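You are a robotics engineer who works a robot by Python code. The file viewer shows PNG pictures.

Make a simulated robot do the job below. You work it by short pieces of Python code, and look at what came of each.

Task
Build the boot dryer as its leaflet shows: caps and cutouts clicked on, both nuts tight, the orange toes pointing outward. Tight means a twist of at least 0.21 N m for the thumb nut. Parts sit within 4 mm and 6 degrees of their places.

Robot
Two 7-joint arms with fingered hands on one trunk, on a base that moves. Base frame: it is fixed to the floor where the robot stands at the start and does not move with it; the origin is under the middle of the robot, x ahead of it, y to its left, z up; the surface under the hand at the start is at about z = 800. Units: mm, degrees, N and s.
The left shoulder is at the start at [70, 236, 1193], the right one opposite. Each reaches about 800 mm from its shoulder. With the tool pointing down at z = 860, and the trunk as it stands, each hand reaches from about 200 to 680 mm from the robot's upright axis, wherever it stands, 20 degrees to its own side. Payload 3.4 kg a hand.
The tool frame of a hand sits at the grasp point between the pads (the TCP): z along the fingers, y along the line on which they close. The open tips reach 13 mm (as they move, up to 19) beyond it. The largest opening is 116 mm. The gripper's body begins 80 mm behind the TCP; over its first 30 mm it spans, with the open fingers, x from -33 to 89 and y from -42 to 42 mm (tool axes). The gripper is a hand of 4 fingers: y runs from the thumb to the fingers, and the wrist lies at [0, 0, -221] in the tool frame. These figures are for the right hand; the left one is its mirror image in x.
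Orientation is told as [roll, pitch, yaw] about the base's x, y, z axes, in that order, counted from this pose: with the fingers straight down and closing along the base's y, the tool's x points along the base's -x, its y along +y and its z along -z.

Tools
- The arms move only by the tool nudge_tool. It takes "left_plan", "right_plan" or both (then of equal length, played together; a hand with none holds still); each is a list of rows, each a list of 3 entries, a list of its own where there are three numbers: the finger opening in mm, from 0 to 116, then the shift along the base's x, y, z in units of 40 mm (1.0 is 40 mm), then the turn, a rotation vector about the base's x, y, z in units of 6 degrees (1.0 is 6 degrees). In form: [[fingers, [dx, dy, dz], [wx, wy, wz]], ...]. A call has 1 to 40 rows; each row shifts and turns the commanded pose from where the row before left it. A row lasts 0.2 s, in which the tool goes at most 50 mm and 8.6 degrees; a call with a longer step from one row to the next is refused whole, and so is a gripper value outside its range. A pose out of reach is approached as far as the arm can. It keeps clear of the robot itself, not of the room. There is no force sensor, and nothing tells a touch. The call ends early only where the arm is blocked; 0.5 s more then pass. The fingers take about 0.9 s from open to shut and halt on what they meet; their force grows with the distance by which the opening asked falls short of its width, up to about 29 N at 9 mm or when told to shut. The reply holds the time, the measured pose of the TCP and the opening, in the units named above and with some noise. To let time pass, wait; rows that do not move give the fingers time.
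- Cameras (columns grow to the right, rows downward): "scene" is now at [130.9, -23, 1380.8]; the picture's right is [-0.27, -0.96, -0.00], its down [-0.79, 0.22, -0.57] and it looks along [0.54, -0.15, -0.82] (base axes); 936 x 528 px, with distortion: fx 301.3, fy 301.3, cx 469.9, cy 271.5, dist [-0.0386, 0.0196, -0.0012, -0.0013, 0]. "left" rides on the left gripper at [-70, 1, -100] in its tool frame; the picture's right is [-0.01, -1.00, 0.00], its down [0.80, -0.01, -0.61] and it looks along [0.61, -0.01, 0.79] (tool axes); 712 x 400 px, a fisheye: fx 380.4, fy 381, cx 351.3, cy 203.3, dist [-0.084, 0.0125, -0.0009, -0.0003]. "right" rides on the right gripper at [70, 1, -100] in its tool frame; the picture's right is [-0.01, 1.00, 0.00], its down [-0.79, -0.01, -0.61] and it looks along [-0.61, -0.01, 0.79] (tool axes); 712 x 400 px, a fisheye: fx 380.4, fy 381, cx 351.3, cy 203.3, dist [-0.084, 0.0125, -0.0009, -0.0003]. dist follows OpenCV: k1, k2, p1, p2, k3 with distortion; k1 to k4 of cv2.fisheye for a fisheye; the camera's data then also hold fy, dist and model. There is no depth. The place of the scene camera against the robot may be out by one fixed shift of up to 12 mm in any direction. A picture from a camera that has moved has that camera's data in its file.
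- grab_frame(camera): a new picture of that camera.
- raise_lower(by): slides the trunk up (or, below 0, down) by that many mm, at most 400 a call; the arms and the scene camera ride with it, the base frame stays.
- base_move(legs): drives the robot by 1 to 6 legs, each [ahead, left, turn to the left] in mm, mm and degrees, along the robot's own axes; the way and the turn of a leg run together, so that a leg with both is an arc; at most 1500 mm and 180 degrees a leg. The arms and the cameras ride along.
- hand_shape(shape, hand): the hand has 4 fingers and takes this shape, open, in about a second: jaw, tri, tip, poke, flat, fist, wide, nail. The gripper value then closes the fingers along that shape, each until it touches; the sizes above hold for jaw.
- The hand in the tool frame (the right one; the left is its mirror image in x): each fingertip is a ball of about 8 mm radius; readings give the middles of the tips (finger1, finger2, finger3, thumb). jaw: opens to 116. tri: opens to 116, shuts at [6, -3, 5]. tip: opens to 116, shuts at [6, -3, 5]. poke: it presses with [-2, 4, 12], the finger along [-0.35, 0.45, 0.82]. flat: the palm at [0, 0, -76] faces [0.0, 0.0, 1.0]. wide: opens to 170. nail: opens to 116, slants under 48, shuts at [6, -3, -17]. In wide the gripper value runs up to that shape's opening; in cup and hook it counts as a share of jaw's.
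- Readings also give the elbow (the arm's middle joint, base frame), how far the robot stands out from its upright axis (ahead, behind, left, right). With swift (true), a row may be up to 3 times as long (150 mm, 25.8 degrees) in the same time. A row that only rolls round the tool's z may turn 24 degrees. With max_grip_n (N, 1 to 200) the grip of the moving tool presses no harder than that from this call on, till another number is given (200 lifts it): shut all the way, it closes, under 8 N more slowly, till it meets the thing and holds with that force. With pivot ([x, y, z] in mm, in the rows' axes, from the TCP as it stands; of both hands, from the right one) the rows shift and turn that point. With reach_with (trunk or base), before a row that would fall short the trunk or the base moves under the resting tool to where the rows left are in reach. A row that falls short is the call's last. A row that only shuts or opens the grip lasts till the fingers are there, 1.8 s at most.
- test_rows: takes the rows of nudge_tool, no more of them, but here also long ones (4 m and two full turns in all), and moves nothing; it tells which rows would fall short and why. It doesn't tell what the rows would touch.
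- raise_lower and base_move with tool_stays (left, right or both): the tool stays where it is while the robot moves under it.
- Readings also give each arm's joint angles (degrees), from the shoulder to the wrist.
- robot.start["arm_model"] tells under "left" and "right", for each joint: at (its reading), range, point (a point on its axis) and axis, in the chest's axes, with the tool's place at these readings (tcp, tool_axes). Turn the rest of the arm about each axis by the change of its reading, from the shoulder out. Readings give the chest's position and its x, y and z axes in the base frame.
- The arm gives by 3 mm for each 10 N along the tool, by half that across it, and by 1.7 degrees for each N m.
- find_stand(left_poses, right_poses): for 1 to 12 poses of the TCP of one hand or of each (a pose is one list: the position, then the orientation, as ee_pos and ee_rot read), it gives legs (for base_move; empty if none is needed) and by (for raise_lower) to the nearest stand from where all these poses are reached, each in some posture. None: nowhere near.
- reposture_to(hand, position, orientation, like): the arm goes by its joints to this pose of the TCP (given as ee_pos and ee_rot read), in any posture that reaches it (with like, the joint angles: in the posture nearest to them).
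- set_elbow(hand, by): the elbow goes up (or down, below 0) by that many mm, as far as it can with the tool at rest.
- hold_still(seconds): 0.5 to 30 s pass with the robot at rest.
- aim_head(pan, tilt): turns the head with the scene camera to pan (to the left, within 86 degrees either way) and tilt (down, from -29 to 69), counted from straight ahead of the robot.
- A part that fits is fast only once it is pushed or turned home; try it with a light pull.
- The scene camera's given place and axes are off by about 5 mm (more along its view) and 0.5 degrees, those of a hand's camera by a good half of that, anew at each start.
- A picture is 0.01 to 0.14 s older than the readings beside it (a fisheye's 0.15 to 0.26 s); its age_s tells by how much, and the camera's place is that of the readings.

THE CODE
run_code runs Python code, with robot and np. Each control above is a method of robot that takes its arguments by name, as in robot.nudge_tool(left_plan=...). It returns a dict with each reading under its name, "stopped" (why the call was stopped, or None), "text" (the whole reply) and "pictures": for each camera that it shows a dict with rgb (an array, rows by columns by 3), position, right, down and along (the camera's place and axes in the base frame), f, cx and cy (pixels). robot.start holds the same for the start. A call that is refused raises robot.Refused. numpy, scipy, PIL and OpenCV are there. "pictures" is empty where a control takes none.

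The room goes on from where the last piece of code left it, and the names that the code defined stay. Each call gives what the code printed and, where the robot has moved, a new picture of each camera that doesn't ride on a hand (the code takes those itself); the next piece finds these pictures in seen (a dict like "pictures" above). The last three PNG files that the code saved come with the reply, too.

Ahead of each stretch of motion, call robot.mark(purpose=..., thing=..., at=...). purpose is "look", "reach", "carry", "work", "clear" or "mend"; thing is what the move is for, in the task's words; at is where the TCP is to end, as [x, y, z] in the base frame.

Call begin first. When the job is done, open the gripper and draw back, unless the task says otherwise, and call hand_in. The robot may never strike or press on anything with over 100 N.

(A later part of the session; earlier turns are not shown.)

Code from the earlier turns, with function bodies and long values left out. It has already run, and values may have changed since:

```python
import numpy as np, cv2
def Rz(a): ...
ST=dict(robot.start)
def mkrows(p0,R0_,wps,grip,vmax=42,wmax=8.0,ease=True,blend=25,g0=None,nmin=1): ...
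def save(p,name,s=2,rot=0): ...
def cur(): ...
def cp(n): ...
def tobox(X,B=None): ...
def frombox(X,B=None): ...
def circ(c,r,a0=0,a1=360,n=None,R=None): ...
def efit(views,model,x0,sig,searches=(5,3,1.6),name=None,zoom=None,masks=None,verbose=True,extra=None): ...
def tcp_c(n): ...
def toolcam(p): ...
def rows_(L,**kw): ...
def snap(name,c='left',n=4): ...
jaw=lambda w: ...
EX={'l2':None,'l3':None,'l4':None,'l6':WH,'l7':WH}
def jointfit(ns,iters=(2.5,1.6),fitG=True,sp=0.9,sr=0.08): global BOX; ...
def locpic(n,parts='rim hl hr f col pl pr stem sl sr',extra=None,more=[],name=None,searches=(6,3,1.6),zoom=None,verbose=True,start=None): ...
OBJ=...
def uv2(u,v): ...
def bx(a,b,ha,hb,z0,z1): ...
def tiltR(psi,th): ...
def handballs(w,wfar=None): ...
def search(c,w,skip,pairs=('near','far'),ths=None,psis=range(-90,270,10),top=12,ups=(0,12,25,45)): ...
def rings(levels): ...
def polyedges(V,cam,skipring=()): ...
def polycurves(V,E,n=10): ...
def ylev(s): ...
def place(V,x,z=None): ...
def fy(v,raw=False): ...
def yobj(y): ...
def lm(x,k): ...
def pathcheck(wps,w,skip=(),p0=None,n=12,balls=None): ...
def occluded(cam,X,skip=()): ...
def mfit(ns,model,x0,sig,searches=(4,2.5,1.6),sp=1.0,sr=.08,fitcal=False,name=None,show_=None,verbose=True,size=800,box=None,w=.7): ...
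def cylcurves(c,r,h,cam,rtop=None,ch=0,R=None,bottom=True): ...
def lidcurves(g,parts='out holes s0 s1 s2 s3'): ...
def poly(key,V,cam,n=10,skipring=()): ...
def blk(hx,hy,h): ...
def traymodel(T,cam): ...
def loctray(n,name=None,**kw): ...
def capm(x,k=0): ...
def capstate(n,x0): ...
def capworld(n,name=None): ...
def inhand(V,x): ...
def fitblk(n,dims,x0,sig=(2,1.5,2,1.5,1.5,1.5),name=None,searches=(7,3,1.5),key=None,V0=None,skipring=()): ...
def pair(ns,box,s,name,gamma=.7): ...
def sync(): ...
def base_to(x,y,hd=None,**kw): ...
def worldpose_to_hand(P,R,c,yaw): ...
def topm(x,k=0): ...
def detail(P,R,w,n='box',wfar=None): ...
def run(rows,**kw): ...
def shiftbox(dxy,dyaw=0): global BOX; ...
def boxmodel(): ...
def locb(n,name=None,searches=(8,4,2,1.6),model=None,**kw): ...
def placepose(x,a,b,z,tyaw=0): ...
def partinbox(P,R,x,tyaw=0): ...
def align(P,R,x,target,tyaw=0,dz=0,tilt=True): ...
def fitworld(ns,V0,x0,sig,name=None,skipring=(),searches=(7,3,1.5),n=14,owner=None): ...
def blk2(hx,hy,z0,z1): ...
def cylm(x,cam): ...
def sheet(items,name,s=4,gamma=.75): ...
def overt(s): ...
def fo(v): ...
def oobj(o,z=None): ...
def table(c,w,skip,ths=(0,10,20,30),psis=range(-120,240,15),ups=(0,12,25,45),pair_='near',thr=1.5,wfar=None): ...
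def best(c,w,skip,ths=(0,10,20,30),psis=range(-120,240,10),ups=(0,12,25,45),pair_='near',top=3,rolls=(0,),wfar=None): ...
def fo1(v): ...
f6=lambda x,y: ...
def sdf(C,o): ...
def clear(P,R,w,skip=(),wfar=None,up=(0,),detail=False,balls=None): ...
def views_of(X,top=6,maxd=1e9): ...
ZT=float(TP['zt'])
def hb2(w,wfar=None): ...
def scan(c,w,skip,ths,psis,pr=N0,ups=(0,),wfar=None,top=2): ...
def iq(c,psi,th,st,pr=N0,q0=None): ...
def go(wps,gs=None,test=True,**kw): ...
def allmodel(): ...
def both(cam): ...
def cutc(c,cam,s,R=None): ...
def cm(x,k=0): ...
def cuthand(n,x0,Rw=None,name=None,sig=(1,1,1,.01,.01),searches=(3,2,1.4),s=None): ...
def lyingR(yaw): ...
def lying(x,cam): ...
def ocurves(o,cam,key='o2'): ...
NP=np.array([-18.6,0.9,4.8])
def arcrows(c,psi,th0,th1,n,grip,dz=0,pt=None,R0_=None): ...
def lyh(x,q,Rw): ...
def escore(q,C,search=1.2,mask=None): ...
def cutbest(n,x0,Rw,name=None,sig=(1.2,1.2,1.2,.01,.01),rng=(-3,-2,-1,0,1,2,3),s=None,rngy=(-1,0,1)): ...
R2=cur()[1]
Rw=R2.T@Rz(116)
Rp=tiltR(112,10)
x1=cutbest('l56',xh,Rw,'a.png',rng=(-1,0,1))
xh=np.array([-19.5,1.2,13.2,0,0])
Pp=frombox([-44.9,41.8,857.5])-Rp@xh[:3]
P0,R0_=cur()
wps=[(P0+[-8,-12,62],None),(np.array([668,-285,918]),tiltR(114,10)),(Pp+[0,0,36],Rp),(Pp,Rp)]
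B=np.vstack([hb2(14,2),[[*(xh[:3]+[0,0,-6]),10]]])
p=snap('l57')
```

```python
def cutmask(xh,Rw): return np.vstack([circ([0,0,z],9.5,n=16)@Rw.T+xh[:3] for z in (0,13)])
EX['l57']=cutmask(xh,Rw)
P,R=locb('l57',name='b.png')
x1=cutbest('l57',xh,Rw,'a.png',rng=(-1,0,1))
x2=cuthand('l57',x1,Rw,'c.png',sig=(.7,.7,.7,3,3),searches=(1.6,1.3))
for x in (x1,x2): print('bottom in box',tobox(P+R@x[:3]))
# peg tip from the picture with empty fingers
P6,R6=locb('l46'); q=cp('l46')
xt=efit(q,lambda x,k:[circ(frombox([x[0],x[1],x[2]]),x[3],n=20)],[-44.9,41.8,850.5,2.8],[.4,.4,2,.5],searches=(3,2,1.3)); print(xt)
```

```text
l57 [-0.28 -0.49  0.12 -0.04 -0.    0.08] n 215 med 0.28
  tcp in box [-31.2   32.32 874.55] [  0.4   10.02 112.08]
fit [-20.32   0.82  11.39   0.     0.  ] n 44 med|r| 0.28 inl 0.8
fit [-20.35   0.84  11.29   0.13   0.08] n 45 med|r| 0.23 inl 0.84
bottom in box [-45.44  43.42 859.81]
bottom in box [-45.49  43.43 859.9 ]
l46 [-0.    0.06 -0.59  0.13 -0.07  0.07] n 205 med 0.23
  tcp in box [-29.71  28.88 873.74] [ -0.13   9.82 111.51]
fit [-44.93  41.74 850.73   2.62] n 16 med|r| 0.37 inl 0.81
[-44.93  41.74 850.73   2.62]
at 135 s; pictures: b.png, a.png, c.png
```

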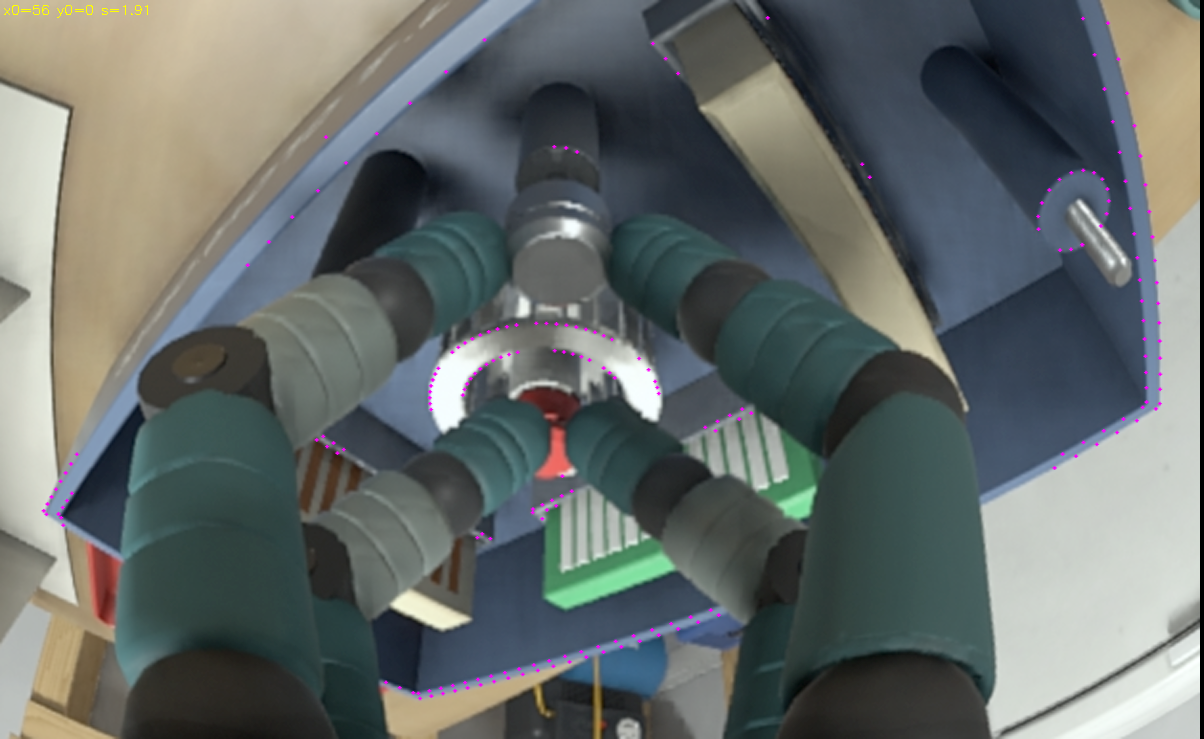

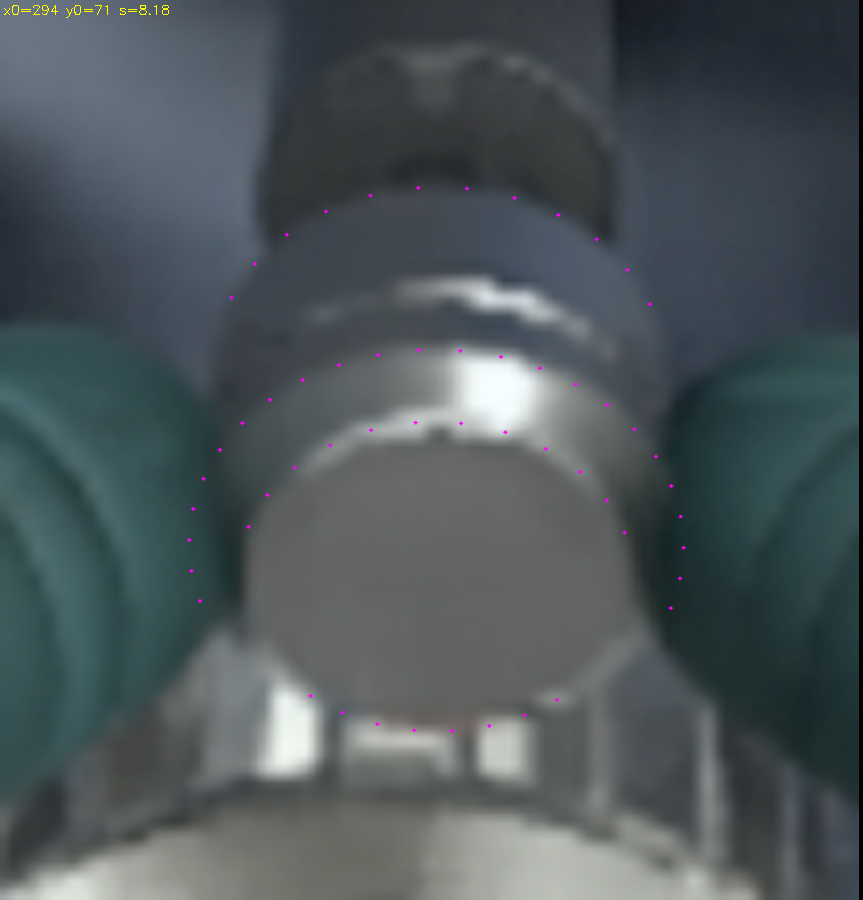

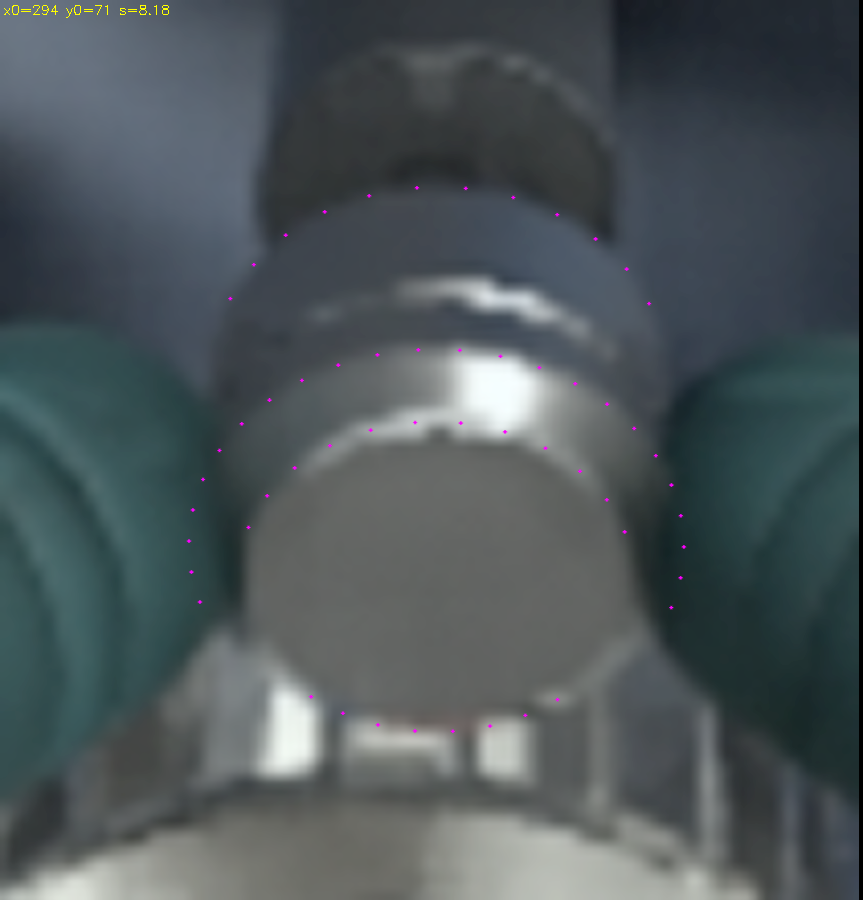

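```python
xh=np.array([-19.7,0.85,12.8,0,0]); cb=tobox(P+R@xh[:3]); print(cb)
d=frombox([-44.9,41.8,0])-frombox([cb[0],cb[1],0]); dz=847.8-cb[2]; print(d,dz)
r=rows_([(11,[d[0],d[1],-4],[0,0,0],1),(11,[0,0,dz+4],[0,0,0],3)])
def cutstate(n,x0,Rw,name='a.png',rng=(-1,0,1)):
    p=snap(n); EX[n]=cutmask(x0,Rw); P,R=locb(n,verbose=False)
    x=cutbest(n,x0,Rw,name,rng=rng); v=x[:3]-toolcam(p)['position']; xs=x[:3]+v/v[2]*(x0[2]-x[2])
    print('bottom in box',tobox(P+R@x[:3]),' at the old depth',xs,tobox(P+R@xs),ST['left_fingertips'],ST['left_gripper_width']); return x
x1=cutstate('l58',xh,Rw)
```

```text
[-44.82  42.82 858.52]
[-0.54 -0.87  0.  ] -10.72200964434819
t 136.6 stop None |pos [625.1, -379.4, 864.0] rot [0.4, 10.0, 112.1] w 12.9 
  q [59.9, 91.3, -80.3, 92.4, -90.3, 59.5, 92.4] elb [485.1, -84.7, 1188.9] chest [-19.0, -181.2, 1196.2]
  cam tcp [ 626.24 -378.86  865.09] [  0.37  10.03 112.04]
  tcp in box [-31.23  31.46 864.29] [  0.36  10.09 111.97]
fit [-19.68   0.96  13.22  -0.    -0.  ] n 41 med|r| 0.31 inl 0.76
bottom in box [-44.81  41.84 847.84]  at the old depth [-19.87   0.95  12.8 ] [-45.    42.02 848.21] [[-19.3, 15.6, 4.8], [19.2, 9.2, 2.9], [18.9, -9.3, 2.6], [-18.0, -14.7, 4.1]] 12.9
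at 137 s; pictures: scene, a.png
```

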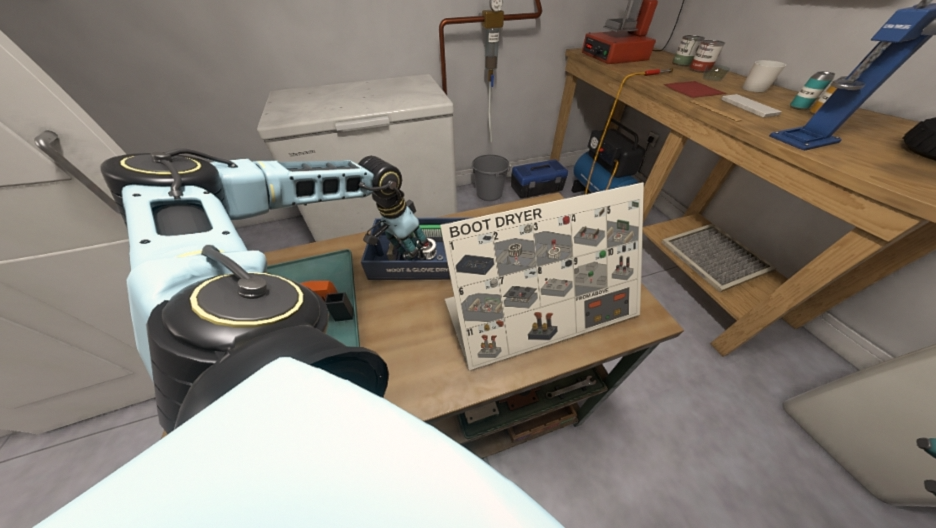

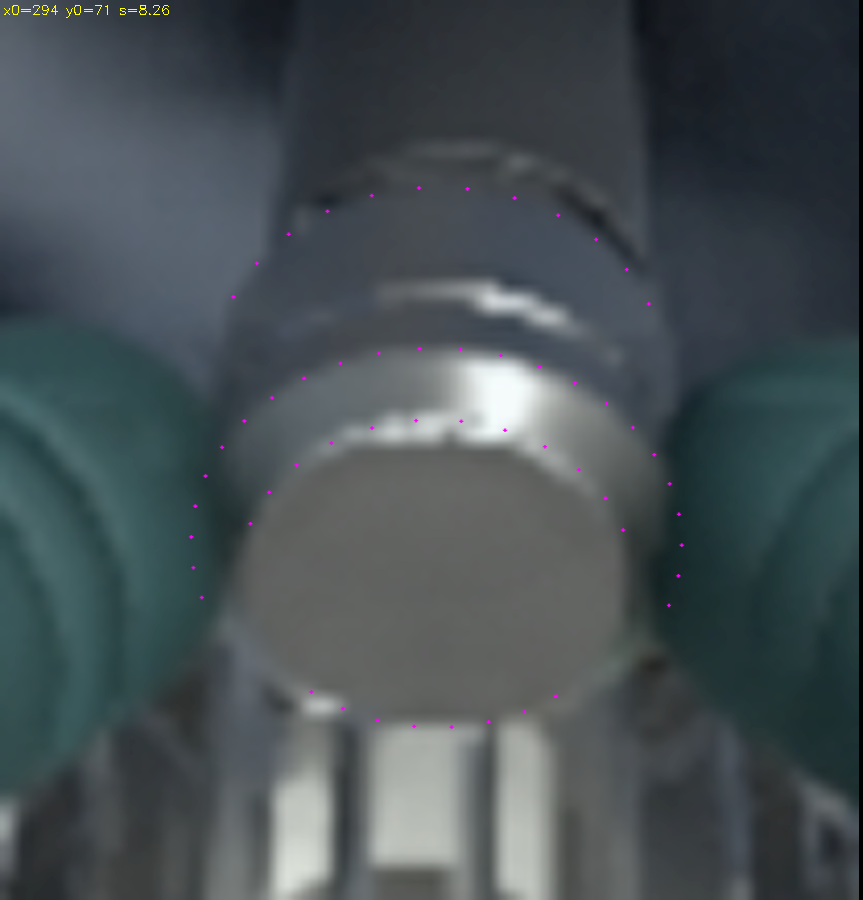

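```python
robot.mark(purpose='work',thing='cutout',at=[float(v) for v in cur()[0]-[0,0,4]])
r=rows_([(4,[0,0,-1.5],[0,0,0],1),(4,[0,0,-2.5],[0,0,0],2)],max_grip_n=20)
x1=cutstate('l59',xh,Rw,'a.png')
r=rows_([(4,[0,0,-4.5],[0,0,0],3)])
x1=cutstate('l60',x1,Rw,'b.png',rng=(-2,-1,0,1,2))
```

```text
t 137.8 stop None |pos [626.3, -379.2, 861.2] rot [0.4, 10.0, 112.1] w 13.5 
  q [59.5, 91.0, -80.5, 92.0, -90.3, 59.0, 92.4] elb [489.0, -84.9, 1187.0] chest [-19.2, -181.3, 1196.2]
  cam tcp [ 625.04 -378.19  860.84] [  0.38   9.86 112.1 ]
  tcp in box [-31.95  31.47 860.36] [  0.31  10.02 112.03]
fit [-20.13   0.71  10.23  -0.     0.  ] n 36 med|r| 0.49 inl 0.69
bottom in box [-46.11  42.68 846.79]  at the old depth [-18.95   0.72  12.8 ] [-44.9   41.61 844.46] [[-19.4, 13.8, 4.0], [18.5, 5.0, 0.5], [18.7, -6.0, 1.0], [-18.2, -13.1, 3.6]] 13.5
t 138.8 stop None |pos [625.4, -378.6, 859.4] rot [0.2, 10.0, 112.1] w 13.4 
  q [59.3, 90.6, -80.5, 91.5, -90.4, 58.8, 92.3] elb [489.8, -84.6, 1186.6] chest [-22.3, -180.5, 1195.4]
  cam tcp [ 626.23 -378.56  859.93] [  0.41  10.   112.02]
  tcp in box [-31.35  31.61 858.67] [  0.32  10.01 111.93]
fit [-20.57   0.62   7.55  -0.     0.  ] n 40 med|r| 0.3 inl 0.72
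bottom in box [-46.1   43.52 847.66]  at the old depth [-19.32   0.63  10.23] [-44.83  42.39 845.24] [[-19.4, 13.8, 4.0], [18.5, 5.0, 0.5], [19.3, -5.6, 1.3], [-17.2, -12.6, 3.5]] 13.4
at 139 s; pictures: scene, a.png, b.png
```

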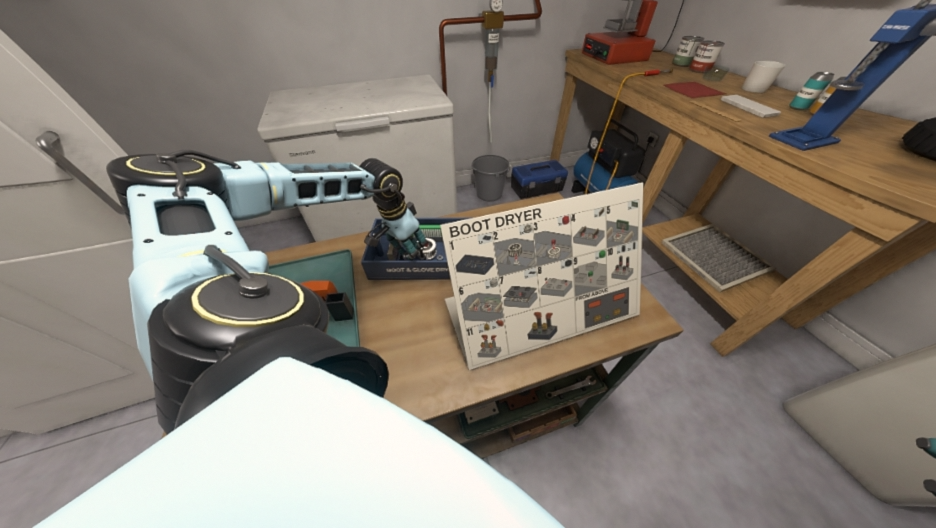

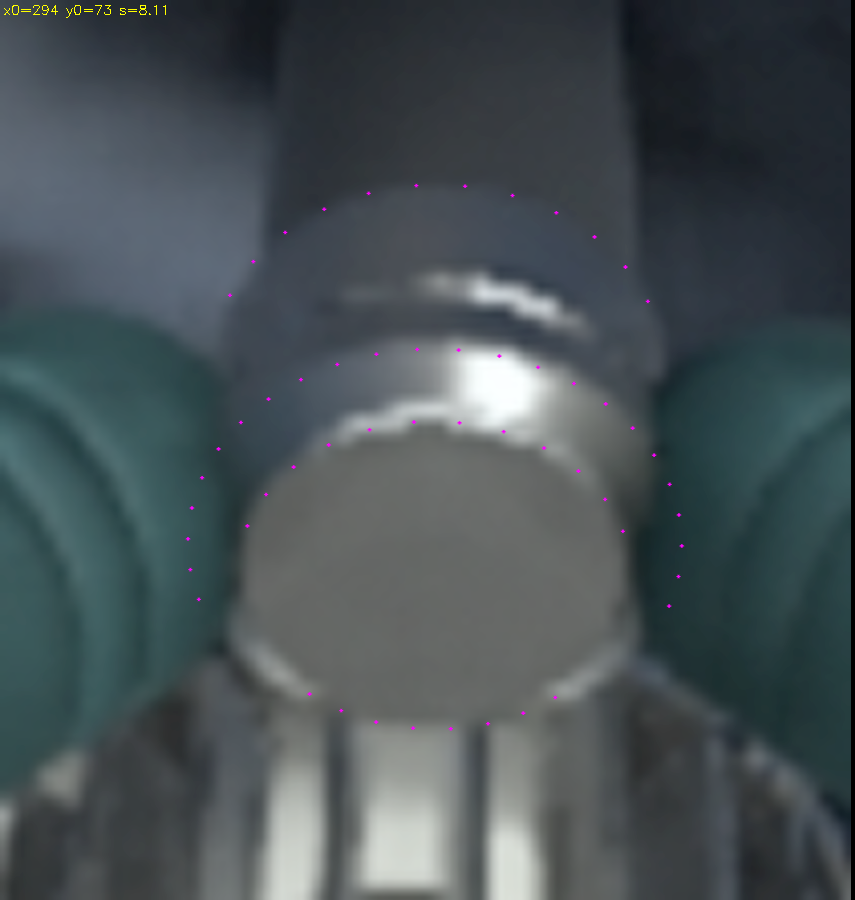

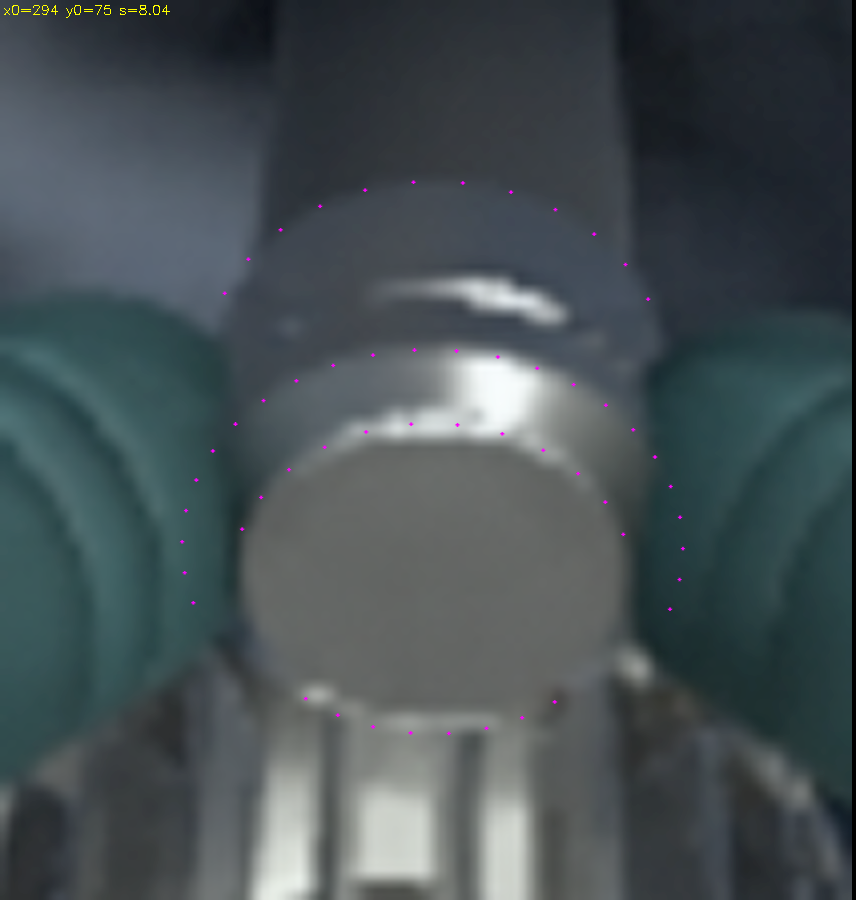

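```python
def onaxis(n,x,ab):
    P,R=tcp_c(n); c=cp(n)['position']; v=P+R@x[:3]-c; t=frombox([ab[0],ab[1],0]); s=((t[:2]-c[:2])@v[:2])/(v[:2]@v[:2]); return tobox(c+s*v)
r=rows_([(4,[0,0,-2.2],[0,0,0],2)])
x1=cutstate('l61',np.r_[-19.3,.6,10.2,0,0],Rw,'a.png',rng=(-2,-1,0,1,2)); print('on axis',onaxis('l61',x1,(-44.9,41.8)))
r=rows_([(4,[0,0,5.2],[0,0,0],2),(4,[0,0,2.8],[0,0,0],2)])
x1=cutstate('l62',np.r_[-19.3,.6,11.5,0,0],Rw,'b.png',rng=(-2,-1,0,1,2)); print('on axis',onaxis('l62',x1,(-44.9,41.8)))
```

```text
t 139.5 stop None |pos [625.5, -379.7, 857.0] rot [0.2, 10.0, 112.1] w 13.5 
  q [59.2, 90.5, -80.6, 91.4, -90.4, 58.7, 92.3] elb [489.8, -84.6, 1186.6] chest [-22.3, -180.5, 1195.3]
  cam tcp [ 625.56 -377.73  856.46] [  0.26   9.88 111.99]
  tcp in box [-31.29  31.69 856.9 ] [  0.24   9.95 111.95]
fit [-19.43   0.6    7.91  -0.     0.  ] n 44 med|r| 0.43 inl 0.64
bottom in box [-45.13  42.85 845.75]  at the old depth [-18.34   0.6   10.2 ] [-44.04  41.87 843.69] [[-19.1, 13.0, 3.8], [18.5, 5.0, 0.5], [19.3, -5.6, 1.3], [-18.3, -13.1, 3.1]] 13.5
on axis [-44.48  42.27 844.53]
t 141.0 stop None |pos [625.3, -377.8, 859.5] rot [0.4, 10.2, 112.1] w 11.8 
  q [59.2, 91.0, -80.4, 92.1, -90.4, 58.6, 92.4] elb [486.6, -86.4, 1188.3] chest [-19.4, -179.7, 1196.2]
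  cam tcp [ 626.85 -378.16  857.58] [  0.42  10.14 112.07]
  tcp in box [-30.88  31.77 858.08] [  0.35  10.15 111.92]
fit [-19.84   0.86   9.02  -0.     0.  ] n 38 med|r| 0.36 inl 0.76
bottom in box [-45.03  42.83 845.7 ]  at the old depth [-18.68   0.87  11.5 ] [-43.86  41.77 843.47] [[-18.6, 14.0, 4.2], [18.5, 5.0, 0.5], [18.8, -5.8, 1.5], [-19.6, -13.2, 4.3]] 11.8
on axis [-44.45  42.3  844.59]
at 141 s; pictures: scene, a.png, b.png
```

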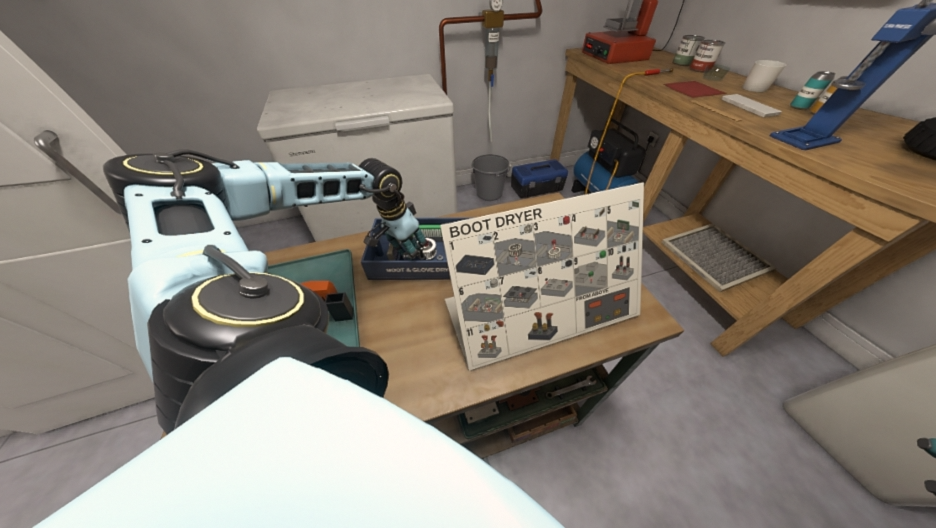

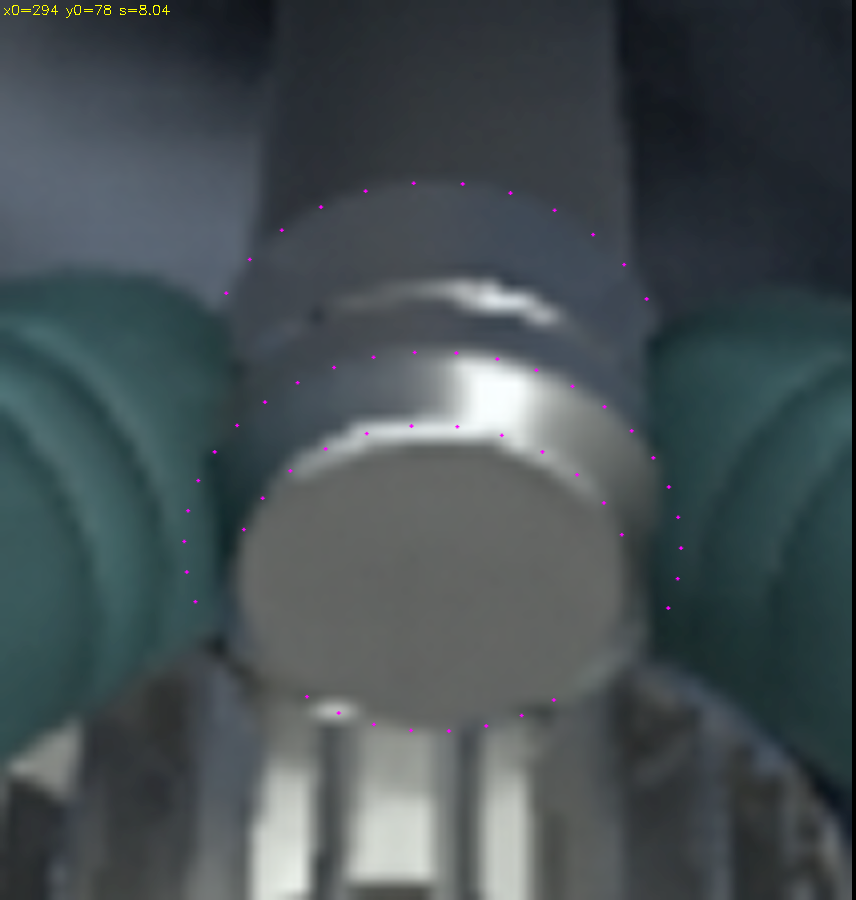

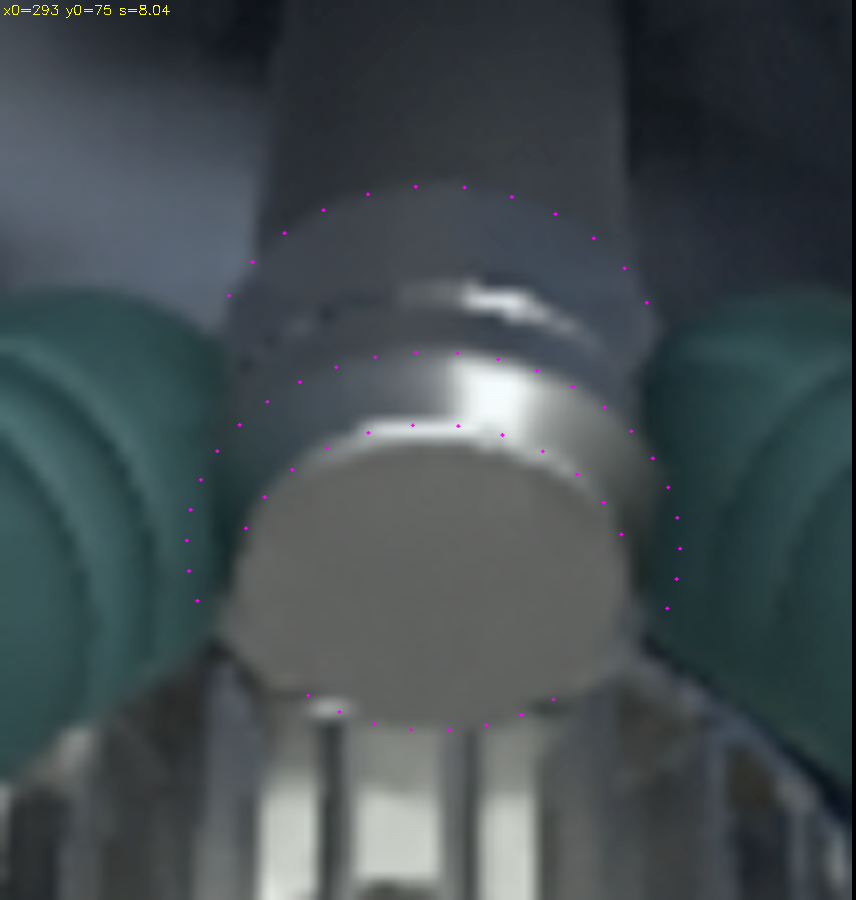

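```python
robot.mark(purpose='clear',thing='cutout',at=[float(v) for v in cur()[0]+[0,0,40]])
r=rows_([(23,[0,0,-1.5],[0,0,0],1),(23,[0,0,0],[0,0,0],2)],max_grip_n=200); print(ST['left_fingertips'])
p=snap('l63'); save(p,'a.png',2)
OBJ['cutL']=[bx(-44.9,41.8,9,9,844,857.5)]; print(OBJ['cutL'])
P0,R0_=cur()
def rotpath(Pa,Pb,psia,psib,tha,thb,k=None):
    k=k or max(1,int(np.ceil(abs(psib-psia)/40))); return [(np.array(Pa)+(np.array(Pb)-Pa)*s,tiltR(psia+(psib-psia)*s,tha+(thb-tha)*s)) for s in np.linspace(0,1,k+1)[1:]]
wps=[(P0+[0,0,48],None)]+rotpath(P0+[0,0,48],[570,-262,990],112,-20,10,0)
print(pathcheck(wps,23,skip=('cutL',),balls=hb2(23)))
rows=mkrows(P0,R0_,wps,23,vmax=40,wmax=8.2); print(len(rows),robot.test_rows(left_plan=rows)['text'])
```

```text
t 142.3 stop None |pos [625.1, -377.8, 859.6] rot [0.4, 10.1, 112.2] w 22.6 
  q [59.2, 91.0, -80.4, 92.1, -90.3, 58.7, 92.4] elb [486.6, -86.4, 1188.3] chest [-19.4, -180.4, 1195.1]
  cam tcp [ 625.47 -376.49  859.35] [  0.4    9.99 112.  ]
[[-19.2, 19.0, 5.5], [19.0, 17.9, 3.9], [18.2, -16.7, 4.5], [-18.5, -18.9, 4.8]]
[(np.float64(617.1502572755429), np.float64(-361.72173290586085), 9, 9, np.float64(-27.155167244448894), 844, 857.5)]
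([('H1', 2.5), ('box', 4.4), ('wheel', 8.3)], array([ 625., -376.,  864.]))
19 every row is in reach
left fingertips at the last pose, as now bent (base frame): [[595.0, -252.0, 986.0], [559.0, -240.0, 987.0], [547.0, -273.0, 987.0], [582.0, -288.0, 986.0]]
at 142 s; pictures: scene, a.png
```

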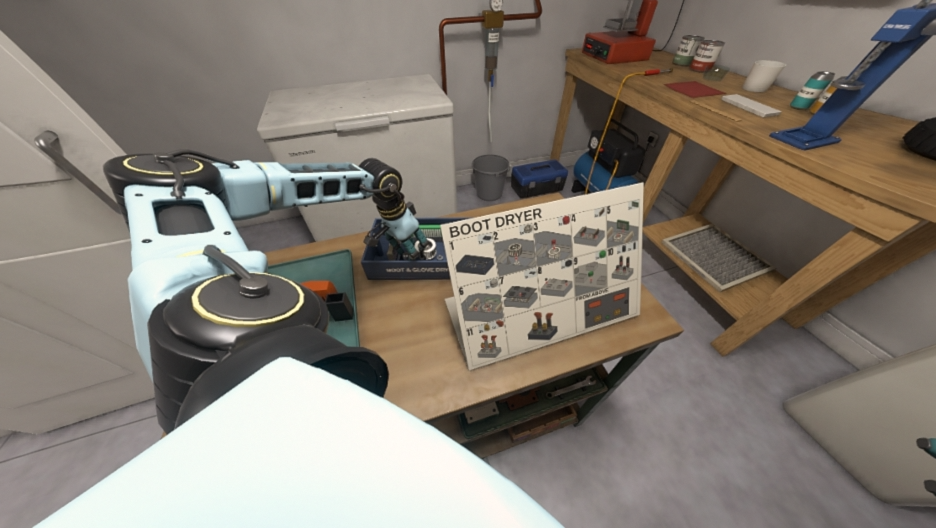

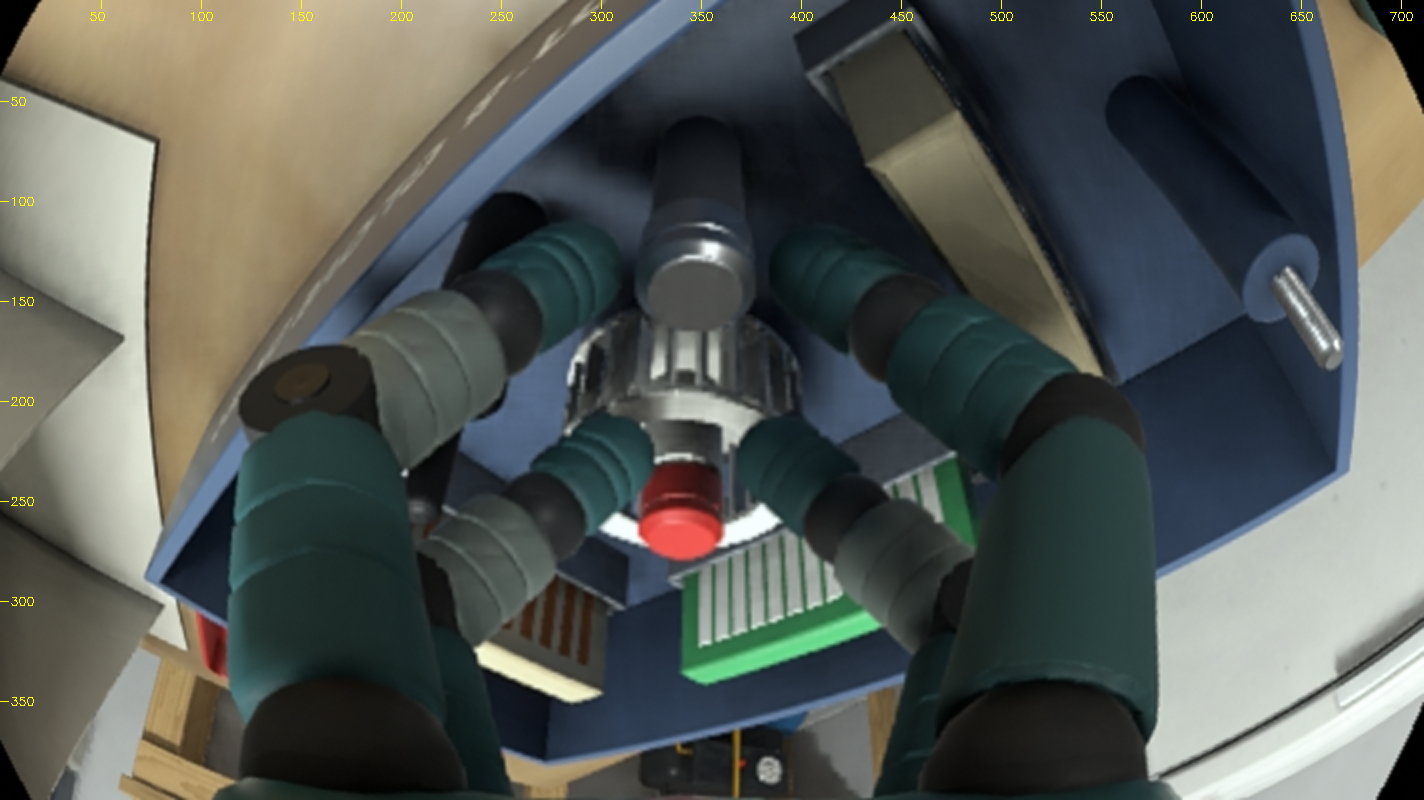

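```python
robot.mark(purpose='reach',thing='cutout',at=[394,-45,828])
r=go(wps,vmax=30,wmax=8.2,blend=14)
if r is not None and not r['stopped']:
    STN=(-96,101); base_to(*STN)
    p=snap('l64'); save(p,'a.png',2); print(ST['left_joint angles'],ST['left_elbow'])
```

```text
t 146.6 stop None |pos [568.7, -264.4, 990.5] rot [-0.4, -0.1, -19.9] w 22.2 
  q [71.8, 115.6, -74.5, 115.1, -83.1, 85.4, -40.4] elb [435.8, 13.5, 1233.5] chest [-20.3, -180.1, 1196.0]
  rows 19 cam tcp [ 568.21 -265.09  991.53] [ -0.52  -0.01 -19.86]
  err [-1.79 -3.09  1.53] q [71.8, 115.6, -74.5, 115.1, -83.1, 85.4, -40.4] elbow [435.8, 13.5, 1233.5]
base [-99.9, 96.8, -69.1] None chest [-99.6, 99.3, 1195.5] tcp [488.8  15.6 990.2]
[71.8, 115.6, -74.5, 115.1, -83.1, 85.4, -40.4] [356.0, 291.1, 1233.5]
at 149 s; pictures: scene, a.png
```

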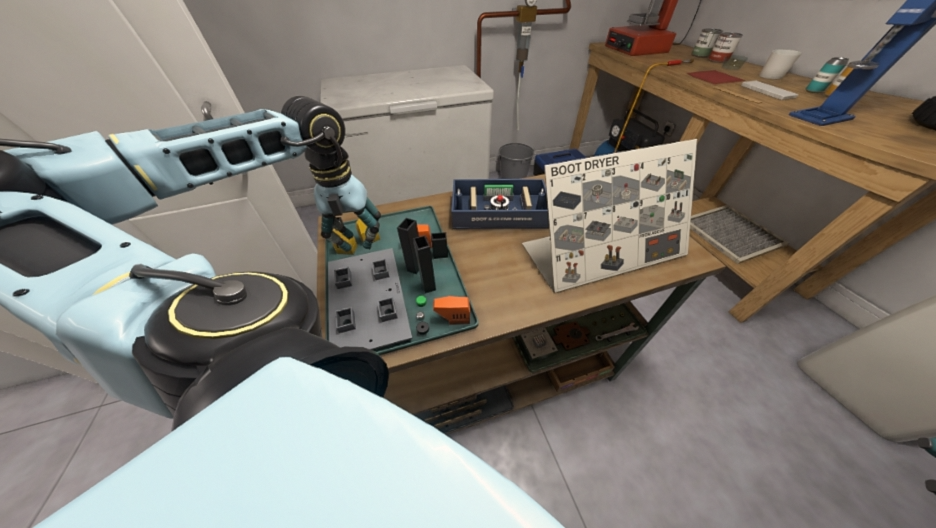

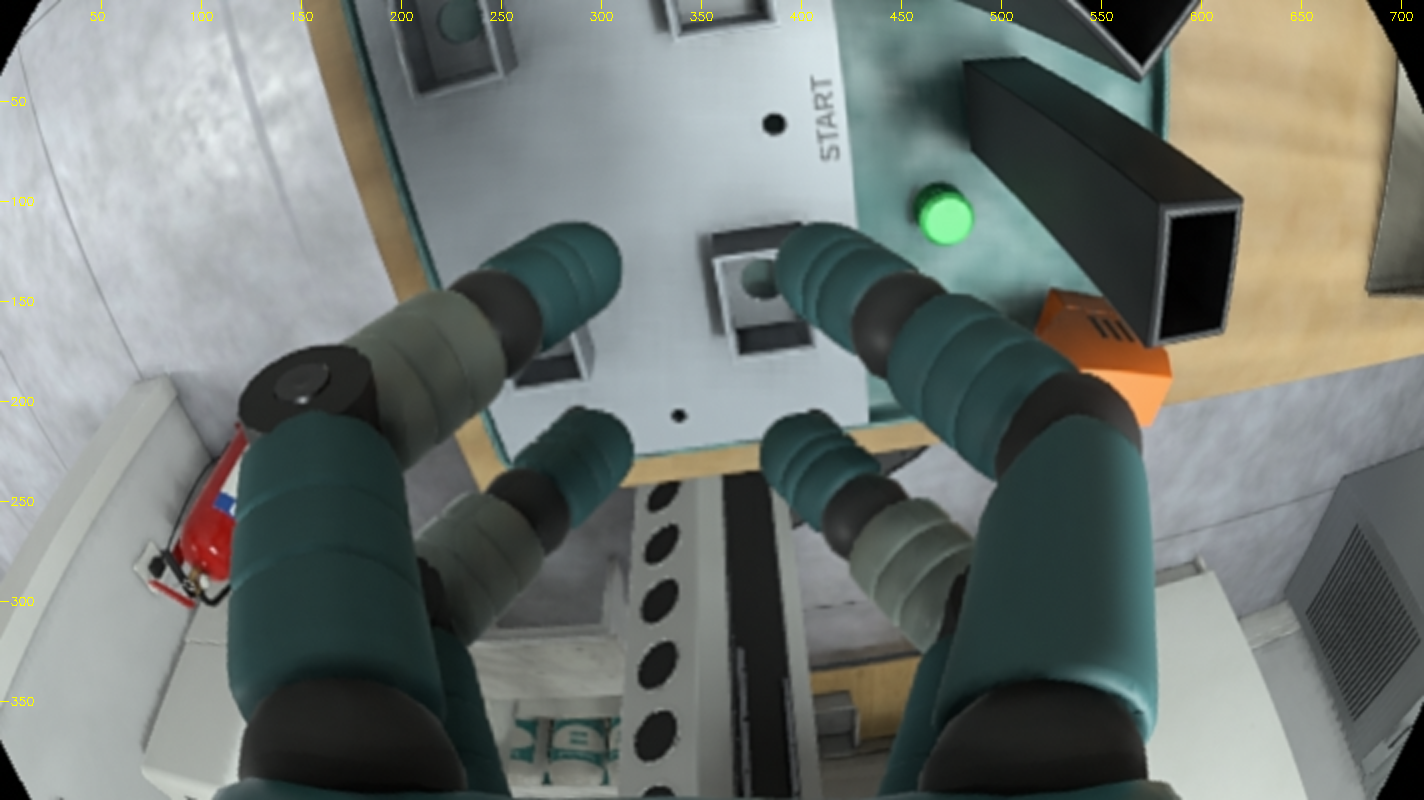

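```python
loctray('l64',name='b.png')
Rc1=tiltR(-152,25); Pc1=np.array([379.5,-52.4,ZT+8.8])-Rc1@NP; print(Pc1)
P0,R0_=cur()
wps=[(np.array([460,10,985]),tiltR(-55,3)),(np.array([432,-2,970]),tiltR(-90,8)),(np.array([410,-18,940]),tiltR(-125,16)),(Pc1+[0,0,70],tiltR(-150,24)),(Pc1+[0,0,28],Rc1)]
print(pathcheck(wps[:4],22,skip=('cut1',),balls=hb2(22)),pathcheck(wps[4:],22,p0=wps[3],skip=('cut1',),balls=hb2(22)))
rows=mkrows(P0,R0_,wps+[(Pc1,None)],22,vmax=30,wmax=8.2); print(len(rows),robot.test_rows(left_plan=rows)['text'])
```

```text
l64 [ 2.86 -2.59 -1.   -0.13  0.07 -0.04] n 215 med 0.43
  tcp [490.14  11.99 989.63] [ -0.65   0.17 -19.68]
[392.17 -44.64 827.9 ]
([('t1', 11.9), ('o1', 33.8), ('lid', 51.7)], array([395., -40., 906.])) ([('o1', 4.3), ('lid', 11.6), ('nut1', 17.4)], array([392., -45., 856.]))
20 every row is in reach
left fingertips at the last pose, as now bent (base frame): [[389.0, -70.0, 816.0], [420.0, -54.0, 832.0], [401.0, -19.0, 833.0], [371.0, -35.0, 816.0]]
at 149 s; pictures: scene, b.png
```

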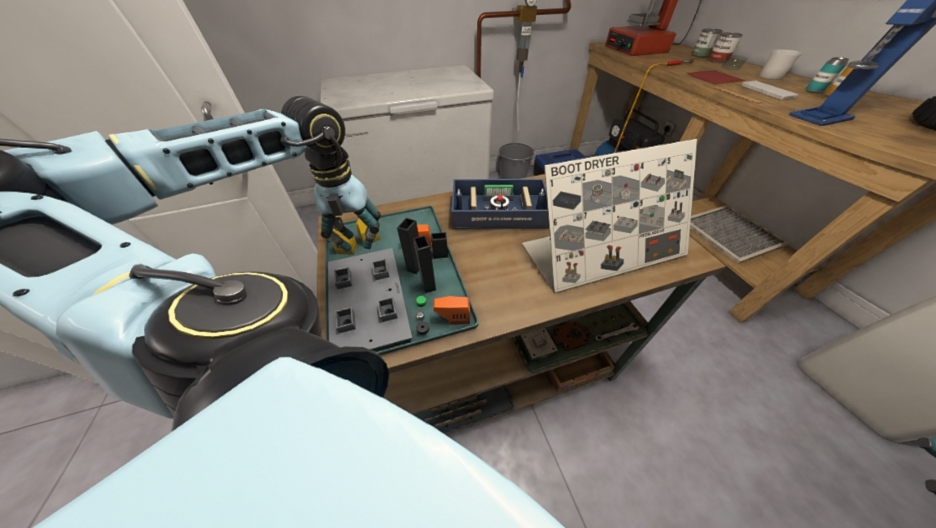

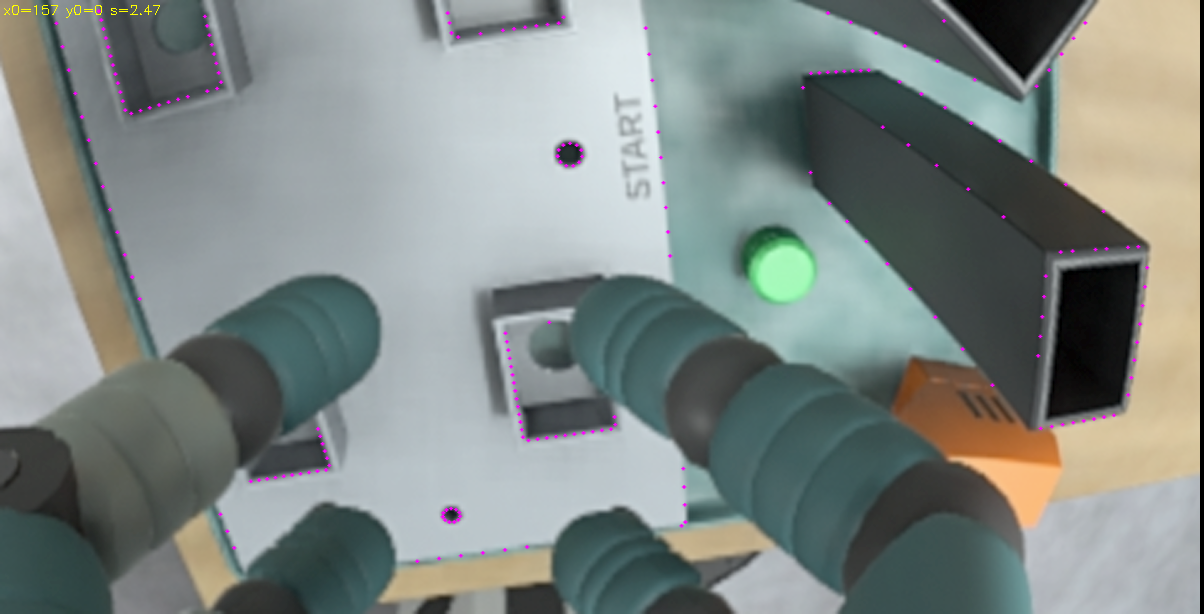

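```python
wps[-1]=(Pc1+[0,0,45],Rc1); wps[-2]=(Pc1+[0,3,78],tiltR(-148,23))
st=tcp_c('l64'); print(pathcheck(wps,22,p0=st,skip=('cut1',),balls=hb2(22)))
r=go(wps,gs=[(0,22)],vmax=30,wmax=8.2,start=st)
p=snap('l65'); save(p,'a.png',2); loctray('l65',name='b.png',searches=(8,4,2,1.6))
```

```text
([('o1', 10.1), ('t1', 17.8), ('lid', 26.4)], array([392., -45., 873.]))
t 154.1 stop None |pos [392.4, -43.0, 873.7] rot [0.2, 24.7, -152.2] w 21.8 
  q [52.8, 88.3, -78.8, 132.6, -123.3, 92.1, -123.8] elb [410.7, 184.0, 1177.6] chest [-97.8, 97.0, 1196.0]
  rows 19 cam tcp [390.93 -40.32 874.01] [   0.06   24.61 -152.16]
  err [-1.24  4.32  1.11] q [52.8, 88.3, -78.8, 132.6, -123.3, 92.1, -123.8] elbow [410.7, 184.0, 1177.6]
l65 [-0.73 -1.29 -1.96  0.01 -0.06 -0.01] n 402 med 0.3
  tcp [389.28 -42.18 873.78] [   0.1    24.61 -152.19]
at 154 s; pictures: scene, a.png, b.png
```

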